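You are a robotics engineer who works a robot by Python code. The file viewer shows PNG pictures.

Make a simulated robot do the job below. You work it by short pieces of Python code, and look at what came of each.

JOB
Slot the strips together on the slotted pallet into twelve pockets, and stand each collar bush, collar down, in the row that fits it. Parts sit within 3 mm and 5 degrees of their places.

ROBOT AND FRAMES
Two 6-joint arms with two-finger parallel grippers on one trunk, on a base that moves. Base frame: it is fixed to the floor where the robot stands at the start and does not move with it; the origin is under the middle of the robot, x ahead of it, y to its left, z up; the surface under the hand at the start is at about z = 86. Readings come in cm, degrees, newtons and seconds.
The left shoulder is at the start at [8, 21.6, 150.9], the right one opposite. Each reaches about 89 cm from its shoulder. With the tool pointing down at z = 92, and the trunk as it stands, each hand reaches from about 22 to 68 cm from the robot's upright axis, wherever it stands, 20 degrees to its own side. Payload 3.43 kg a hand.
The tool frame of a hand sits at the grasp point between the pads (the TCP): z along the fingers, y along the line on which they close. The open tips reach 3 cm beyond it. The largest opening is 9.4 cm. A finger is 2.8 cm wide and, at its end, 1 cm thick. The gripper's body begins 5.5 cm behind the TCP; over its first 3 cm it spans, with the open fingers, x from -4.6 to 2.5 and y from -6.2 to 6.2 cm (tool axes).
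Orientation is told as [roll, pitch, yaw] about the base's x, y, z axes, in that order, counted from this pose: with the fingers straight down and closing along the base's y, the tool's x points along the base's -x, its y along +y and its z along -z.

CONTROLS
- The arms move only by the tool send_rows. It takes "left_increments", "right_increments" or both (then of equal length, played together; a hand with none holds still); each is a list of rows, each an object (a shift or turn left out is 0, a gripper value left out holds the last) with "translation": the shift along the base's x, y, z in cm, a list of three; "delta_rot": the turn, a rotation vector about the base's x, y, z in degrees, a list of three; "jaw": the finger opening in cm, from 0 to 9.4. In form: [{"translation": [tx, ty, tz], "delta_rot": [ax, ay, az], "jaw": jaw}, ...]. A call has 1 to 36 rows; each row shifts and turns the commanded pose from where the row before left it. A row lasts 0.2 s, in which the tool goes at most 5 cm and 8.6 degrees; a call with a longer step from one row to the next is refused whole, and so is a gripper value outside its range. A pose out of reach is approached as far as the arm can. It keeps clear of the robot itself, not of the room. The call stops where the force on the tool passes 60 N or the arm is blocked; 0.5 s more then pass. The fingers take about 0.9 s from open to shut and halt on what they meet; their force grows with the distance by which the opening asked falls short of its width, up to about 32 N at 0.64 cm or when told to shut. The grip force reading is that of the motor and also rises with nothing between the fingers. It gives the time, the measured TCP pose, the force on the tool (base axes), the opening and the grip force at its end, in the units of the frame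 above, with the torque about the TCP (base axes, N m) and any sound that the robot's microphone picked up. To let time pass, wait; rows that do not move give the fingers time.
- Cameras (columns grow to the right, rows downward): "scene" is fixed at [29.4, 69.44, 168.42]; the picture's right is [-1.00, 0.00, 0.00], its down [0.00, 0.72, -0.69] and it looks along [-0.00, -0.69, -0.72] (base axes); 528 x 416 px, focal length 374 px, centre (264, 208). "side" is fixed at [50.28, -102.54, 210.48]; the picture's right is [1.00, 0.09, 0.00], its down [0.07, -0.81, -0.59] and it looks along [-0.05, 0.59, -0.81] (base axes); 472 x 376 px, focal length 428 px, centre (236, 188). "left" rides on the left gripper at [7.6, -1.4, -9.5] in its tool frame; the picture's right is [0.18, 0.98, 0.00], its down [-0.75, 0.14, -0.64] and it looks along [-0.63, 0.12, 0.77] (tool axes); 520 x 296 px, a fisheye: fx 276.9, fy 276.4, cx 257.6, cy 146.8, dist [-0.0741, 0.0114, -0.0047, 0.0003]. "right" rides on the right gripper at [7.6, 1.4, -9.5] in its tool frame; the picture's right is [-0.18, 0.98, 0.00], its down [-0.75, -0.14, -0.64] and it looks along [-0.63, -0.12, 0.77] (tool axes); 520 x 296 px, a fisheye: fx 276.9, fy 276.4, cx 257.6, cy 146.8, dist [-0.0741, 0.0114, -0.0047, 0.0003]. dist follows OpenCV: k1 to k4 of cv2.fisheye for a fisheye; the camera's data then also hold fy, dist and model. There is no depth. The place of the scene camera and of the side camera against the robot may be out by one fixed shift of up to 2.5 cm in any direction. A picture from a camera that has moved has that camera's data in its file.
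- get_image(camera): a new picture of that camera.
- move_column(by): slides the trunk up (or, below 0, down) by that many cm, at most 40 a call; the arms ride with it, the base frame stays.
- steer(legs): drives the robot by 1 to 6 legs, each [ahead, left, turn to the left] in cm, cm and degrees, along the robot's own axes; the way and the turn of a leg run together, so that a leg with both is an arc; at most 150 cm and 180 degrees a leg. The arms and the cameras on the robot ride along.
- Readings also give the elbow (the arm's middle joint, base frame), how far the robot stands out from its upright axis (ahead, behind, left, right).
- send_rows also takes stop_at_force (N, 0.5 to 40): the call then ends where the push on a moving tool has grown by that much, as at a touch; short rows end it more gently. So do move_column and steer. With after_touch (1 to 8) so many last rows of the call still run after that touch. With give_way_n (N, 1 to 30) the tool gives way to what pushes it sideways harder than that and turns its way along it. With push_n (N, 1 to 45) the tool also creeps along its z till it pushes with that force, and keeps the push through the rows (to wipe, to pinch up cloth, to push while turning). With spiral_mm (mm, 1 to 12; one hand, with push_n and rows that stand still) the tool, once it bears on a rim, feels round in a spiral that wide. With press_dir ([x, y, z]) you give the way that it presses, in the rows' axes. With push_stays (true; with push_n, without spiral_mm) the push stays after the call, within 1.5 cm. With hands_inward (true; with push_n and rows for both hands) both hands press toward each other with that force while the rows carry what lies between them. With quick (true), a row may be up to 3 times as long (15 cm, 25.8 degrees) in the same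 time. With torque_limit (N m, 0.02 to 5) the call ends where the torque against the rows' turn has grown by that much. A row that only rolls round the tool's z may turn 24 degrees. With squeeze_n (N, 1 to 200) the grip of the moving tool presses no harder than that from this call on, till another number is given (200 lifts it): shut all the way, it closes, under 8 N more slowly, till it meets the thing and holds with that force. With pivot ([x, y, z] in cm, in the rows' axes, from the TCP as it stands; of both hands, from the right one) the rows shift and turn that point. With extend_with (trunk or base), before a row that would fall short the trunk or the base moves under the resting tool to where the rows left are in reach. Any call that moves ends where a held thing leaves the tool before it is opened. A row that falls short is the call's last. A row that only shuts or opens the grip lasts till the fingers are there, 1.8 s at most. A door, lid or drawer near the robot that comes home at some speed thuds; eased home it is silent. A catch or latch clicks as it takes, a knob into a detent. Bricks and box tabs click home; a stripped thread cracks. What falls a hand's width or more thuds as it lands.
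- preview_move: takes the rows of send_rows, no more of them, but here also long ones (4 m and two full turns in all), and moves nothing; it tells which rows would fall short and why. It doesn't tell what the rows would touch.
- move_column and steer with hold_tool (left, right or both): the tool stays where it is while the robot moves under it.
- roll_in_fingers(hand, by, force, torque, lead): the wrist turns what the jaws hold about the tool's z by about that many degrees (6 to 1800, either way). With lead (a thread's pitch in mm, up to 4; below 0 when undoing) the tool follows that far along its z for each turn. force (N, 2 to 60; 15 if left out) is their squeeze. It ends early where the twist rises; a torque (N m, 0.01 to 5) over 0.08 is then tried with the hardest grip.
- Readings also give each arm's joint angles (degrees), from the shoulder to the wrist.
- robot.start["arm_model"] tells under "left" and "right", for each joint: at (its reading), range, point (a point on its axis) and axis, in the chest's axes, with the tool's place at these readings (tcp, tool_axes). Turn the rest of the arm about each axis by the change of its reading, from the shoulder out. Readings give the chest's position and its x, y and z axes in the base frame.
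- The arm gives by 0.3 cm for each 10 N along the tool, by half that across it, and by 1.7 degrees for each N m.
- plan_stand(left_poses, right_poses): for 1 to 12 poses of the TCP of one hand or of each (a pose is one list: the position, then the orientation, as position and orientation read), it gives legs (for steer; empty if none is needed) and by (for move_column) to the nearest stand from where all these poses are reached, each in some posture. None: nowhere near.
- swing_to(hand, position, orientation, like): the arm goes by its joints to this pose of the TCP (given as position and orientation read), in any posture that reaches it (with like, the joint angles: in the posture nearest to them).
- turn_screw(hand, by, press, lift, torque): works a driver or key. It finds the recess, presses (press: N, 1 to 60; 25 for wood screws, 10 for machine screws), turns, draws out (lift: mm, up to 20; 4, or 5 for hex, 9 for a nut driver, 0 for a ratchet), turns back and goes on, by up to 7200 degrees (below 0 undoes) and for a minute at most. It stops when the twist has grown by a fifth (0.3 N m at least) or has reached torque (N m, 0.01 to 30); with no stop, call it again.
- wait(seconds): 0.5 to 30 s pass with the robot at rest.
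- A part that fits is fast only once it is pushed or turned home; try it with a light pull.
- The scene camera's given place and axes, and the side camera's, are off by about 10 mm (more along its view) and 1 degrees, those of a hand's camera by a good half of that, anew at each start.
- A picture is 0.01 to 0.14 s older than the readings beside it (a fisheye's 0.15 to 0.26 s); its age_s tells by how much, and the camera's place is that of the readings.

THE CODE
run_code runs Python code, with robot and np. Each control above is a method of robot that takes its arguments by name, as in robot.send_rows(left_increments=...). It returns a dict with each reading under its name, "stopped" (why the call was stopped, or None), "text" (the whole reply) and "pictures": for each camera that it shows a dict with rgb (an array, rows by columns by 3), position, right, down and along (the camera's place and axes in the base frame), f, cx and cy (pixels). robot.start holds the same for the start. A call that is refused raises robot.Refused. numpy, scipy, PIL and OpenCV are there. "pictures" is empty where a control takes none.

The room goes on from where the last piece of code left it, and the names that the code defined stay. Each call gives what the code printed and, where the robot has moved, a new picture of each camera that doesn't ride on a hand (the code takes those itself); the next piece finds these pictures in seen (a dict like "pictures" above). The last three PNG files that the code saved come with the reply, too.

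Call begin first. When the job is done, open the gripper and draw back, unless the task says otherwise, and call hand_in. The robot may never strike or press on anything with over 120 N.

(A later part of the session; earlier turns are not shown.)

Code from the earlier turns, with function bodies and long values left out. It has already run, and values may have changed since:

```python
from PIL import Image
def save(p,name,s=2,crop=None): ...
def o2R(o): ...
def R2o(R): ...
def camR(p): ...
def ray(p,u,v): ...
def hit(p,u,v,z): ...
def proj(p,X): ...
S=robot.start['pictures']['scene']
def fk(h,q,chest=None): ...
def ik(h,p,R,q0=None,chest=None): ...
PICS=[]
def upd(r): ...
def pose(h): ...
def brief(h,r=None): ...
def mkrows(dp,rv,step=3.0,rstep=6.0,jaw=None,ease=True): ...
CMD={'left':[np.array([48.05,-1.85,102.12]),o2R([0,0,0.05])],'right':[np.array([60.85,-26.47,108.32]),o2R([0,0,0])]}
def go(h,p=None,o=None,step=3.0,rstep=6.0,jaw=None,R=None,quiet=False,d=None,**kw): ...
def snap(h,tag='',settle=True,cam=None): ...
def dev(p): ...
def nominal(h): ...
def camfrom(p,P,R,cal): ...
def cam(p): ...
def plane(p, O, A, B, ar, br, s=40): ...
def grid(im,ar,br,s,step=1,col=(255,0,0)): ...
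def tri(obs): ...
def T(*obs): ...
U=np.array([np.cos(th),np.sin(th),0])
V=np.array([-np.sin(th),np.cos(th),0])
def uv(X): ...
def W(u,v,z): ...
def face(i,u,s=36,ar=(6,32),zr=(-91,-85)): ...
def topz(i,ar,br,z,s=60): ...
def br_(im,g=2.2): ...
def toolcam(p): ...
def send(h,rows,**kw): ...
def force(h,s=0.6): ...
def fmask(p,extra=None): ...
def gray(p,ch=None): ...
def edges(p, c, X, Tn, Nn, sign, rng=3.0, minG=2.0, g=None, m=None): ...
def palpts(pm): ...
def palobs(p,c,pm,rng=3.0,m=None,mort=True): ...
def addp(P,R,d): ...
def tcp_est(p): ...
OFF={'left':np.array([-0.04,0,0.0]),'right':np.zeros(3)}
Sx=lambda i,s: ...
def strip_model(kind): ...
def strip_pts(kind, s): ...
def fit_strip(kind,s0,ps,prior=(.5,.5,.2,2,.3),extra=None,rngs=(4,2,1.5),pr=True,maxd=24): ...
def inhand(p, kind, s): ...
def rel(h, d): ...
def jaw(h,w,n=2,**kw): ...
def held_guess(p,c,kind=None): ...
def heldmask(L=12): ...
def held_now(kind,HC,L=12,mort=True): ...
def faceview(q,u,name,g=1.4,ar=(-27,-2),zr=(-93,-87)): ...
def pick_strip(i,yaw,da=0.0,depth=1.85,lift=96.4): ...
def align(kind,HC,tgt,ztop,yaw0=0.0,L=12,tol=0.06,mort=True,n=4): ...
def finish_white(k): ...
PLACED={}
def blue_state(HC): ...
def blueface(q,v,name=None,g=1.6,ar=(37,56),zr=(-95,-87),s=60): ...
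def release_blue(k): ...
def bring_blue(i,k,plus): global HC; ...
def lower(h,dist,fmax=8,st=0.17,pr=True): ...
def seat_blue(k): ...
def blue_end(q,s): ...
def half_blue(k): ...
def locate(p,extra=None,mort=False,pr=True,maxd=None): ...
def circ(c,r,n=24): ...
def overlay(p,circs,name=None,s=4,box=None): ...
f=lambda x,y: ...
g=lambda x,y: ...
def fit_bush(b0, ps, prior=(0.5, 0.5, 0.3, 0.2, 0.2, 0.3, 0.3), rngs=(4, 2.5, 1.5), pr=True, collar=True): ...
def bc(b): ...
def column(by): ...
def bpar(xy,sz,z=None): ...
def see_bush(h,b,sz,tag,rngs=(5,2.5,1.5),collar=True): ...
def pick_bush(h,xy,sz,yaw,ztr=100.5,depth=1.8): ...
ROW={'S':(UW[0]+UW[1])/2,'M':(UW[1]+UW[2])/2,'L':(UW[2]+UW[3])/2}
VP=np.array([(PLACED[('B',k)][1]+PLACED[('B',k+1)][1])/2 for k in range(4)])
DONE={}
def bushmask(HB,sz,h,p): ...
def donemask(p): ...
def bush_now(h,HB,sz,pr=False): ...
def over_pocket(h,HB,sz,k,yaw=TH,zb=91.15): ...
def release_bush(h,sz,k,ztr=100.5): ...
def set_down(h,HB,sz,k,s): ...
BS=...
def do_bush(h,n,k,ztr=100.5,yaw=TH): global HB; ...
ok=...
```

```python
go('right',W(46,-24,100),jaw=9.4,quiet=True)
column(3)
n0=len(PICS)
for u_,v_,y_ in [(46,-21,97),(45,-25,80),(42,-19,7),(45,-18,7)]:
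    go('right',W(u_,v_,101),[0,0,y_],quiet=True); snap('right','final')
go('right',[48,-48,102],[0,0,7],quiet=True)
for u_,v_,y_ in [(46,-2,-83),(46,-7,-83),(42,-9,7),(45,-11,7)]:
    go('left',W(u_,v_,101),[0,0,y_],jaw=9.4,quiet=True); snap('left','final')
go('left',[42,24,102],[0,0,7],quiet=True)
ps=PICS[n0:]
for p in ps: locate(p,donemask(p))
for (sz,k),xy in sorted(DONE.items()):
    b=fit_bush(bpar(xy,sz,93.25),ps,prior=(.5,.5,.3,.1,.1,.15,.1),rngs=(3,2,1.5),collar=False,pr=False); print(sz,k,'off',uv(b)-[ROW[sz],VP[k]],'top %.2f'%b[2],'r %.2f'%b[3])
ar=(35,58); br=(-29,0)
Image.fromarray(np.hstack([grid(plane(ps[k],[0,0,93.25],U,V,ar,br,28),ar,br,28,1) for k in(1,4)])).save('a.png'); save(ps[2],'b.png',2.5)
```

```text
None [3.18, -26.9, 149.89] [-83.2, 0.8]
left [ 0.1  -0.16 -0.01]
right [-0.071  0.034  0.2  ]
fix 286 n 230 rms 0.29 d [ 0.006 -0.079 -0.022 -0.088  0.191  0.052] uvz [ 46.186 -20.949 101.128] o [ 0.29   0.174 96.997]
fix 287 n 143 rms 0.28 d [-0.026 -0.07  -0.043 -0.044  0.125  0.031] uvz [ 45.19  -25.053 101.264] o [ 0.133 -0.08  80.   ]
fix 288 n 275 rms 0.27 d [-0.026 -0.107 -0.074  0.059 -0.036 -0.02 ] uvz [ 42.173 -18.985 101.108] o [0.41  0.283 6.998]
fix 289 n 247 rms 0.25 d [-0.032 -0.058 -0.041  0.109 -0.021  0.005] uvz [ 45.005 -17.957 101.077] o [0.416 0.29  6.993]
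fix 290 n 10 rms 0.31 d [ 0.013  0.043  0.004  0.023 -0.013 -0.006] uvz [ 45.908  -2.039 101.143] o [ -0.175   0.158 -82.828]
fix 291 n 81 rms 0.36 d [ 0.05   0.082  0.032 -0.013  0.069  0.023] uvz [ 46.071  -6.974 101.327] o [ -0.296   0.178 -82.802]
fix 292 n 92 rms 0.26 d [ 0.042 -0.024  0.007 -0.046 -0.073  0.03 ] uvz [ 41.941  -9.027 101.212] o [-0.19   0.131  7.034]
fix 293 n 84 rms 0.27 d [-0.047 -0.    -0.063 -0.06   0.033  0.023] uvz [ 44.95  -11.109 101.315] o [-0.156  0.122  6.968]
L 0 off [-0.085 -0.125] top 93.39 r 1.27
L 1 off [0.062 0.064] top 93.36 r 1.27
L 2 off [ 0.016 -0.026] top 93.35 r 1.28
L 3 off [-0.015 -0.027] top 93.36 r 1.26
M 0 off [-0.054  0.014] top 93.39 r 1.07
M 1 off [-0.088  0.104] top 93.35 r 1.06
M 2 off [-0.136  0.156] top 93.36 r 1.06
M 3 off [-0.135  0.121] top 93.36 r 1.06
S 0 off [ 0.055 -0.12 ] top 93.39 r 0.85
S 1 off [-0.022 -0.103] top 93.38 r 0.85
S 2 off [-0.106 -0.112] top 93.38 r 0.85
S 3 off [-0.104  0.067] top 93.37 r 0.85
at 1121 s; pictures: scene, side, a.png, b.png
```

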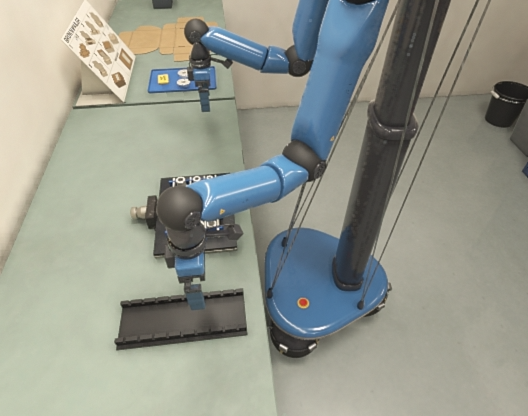

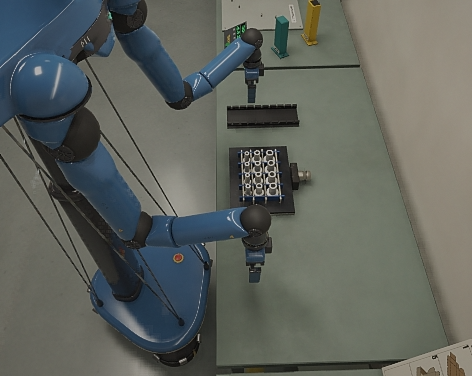

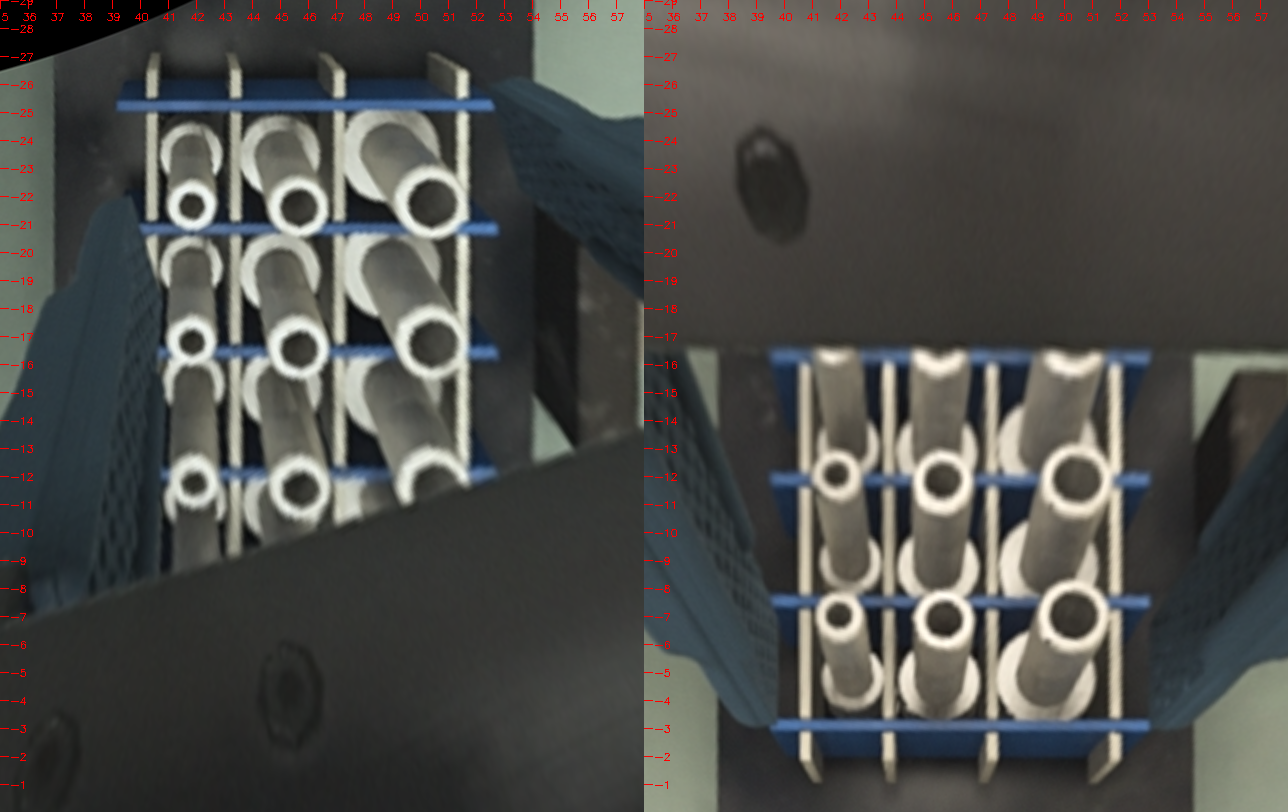

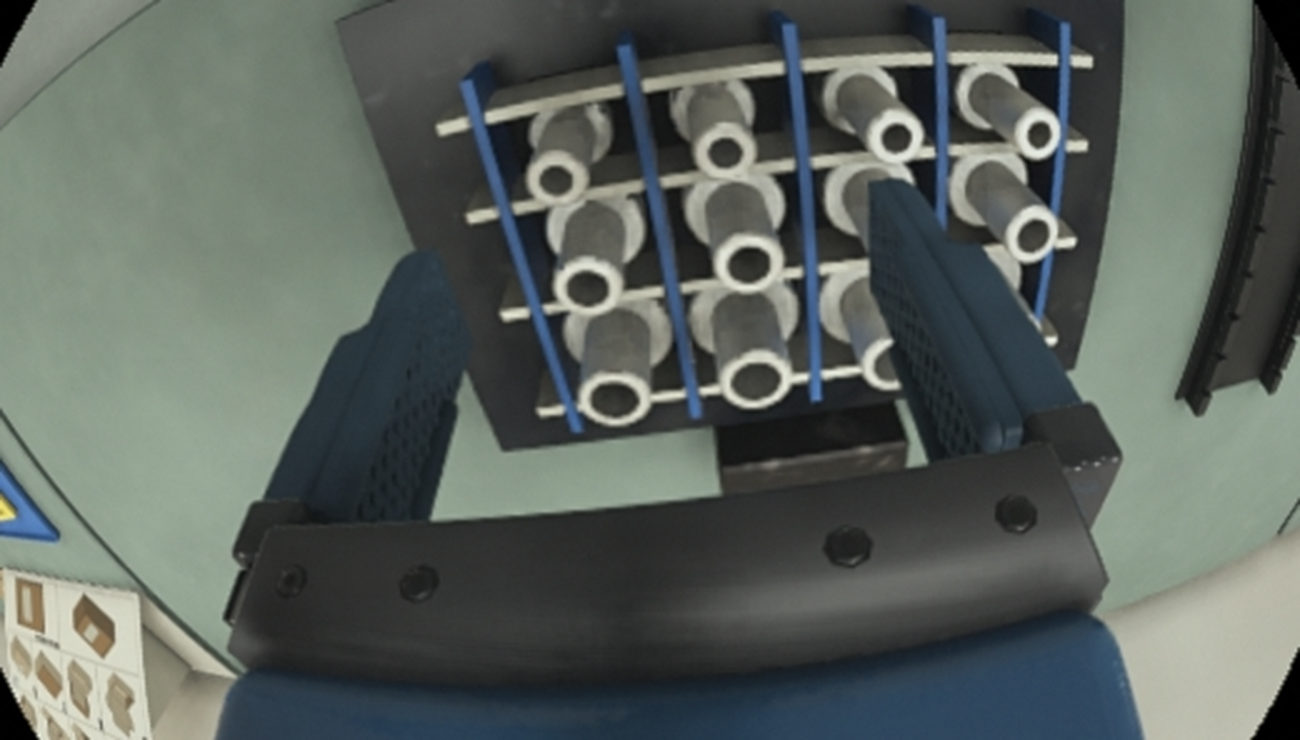

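```python
for (kind,k),s0 in PLACED.items():
    s=fit_strip(kind,s0,ps,prior=(.2,.2,.3,1,1),rngs=(1.5,1.2),pr=False); print(kind,k,s,'shift',s[:3]-s0[:3])
upd(robot.wait(seconds=1)); brief('left'); brief('right')
save(robot.get_image(camera='side')['pictures']['side'],'a.png',5,(205,80,345,240))
```

```text
W 0 [ 40.238 -14.314  90.786   0.121   0.123] shift [-0.012 -0.007  0.052]
W 1 [ 43.635 -14.308  90.769   0.147   0.25 ] shift [-0.033 -0.043  0.05 ]
W 2 [ 47.831 -14.305  90.734   0.112   0.13 ] shift [-0.052  0.024  0.011]
W 3 [ 52.876 -14.303  90.689  -0.03   -0.097] shift [-0.008  0.023 -0.02 ]
B 0 [46.496 -4.295 90.783 90.141  0.033] shift [-0.066 -0.007  0.02 ]
B 1 [46.492 -9.329 90.758 90.07   0.197] shift [-0.03  -0.032  0.011]
B 2 [ 46.477 -14.288  90.769  90.032   0.025] shift [-0.105  0.024  0.023]
B 3 [ 46.521 -19.296  90.761  89.945   0.049] shift [-0.017  0.018  0.014]
B 4 [ 46.514 -24.301  90.768  89.809  -0.038] shift [-0.055 -0.019  0.042]
left p [ 41.92  23.89 102.17] o [-0.1  0.1  6.9] F [ 0.1 -0.2  0. ] T [-0.01  0.03  0.01] w 9.43 g 0.0 t 1122.1 stop None
right p [ 48.01 -48.23 102.27] o [0.4 0.3 7. ] F [-0.5  0.5 -0.9] T [0.01 0.02 0.05] w 9.38 g 0.0 t 1122.1 stop None
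at 1122 s; pictures: scene, side, a.png
```

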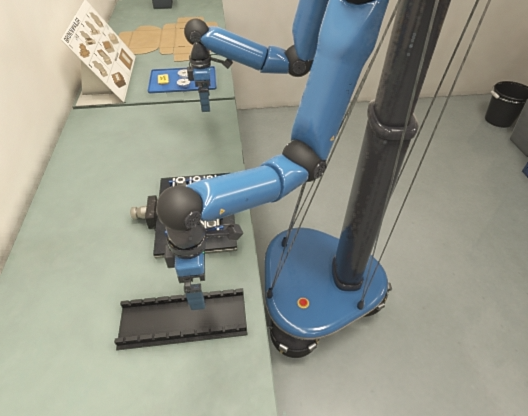

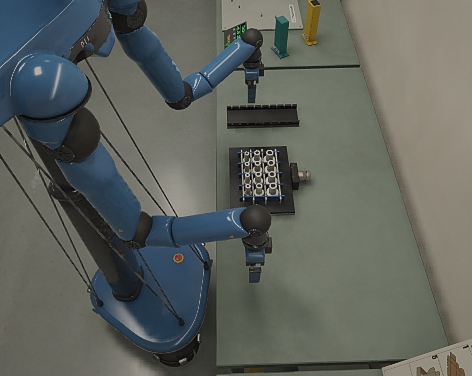

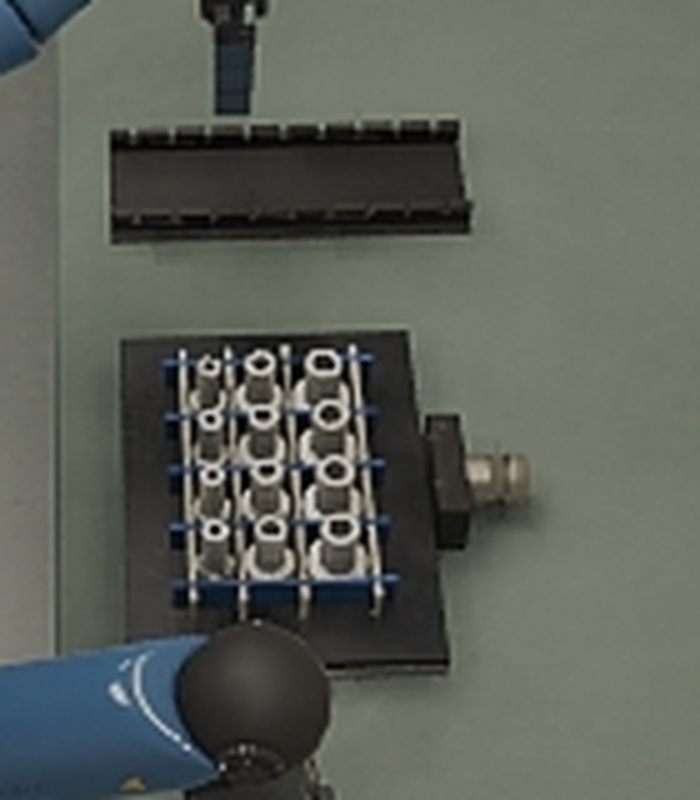

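Request:
hand_in()

```text
Handed in.
```

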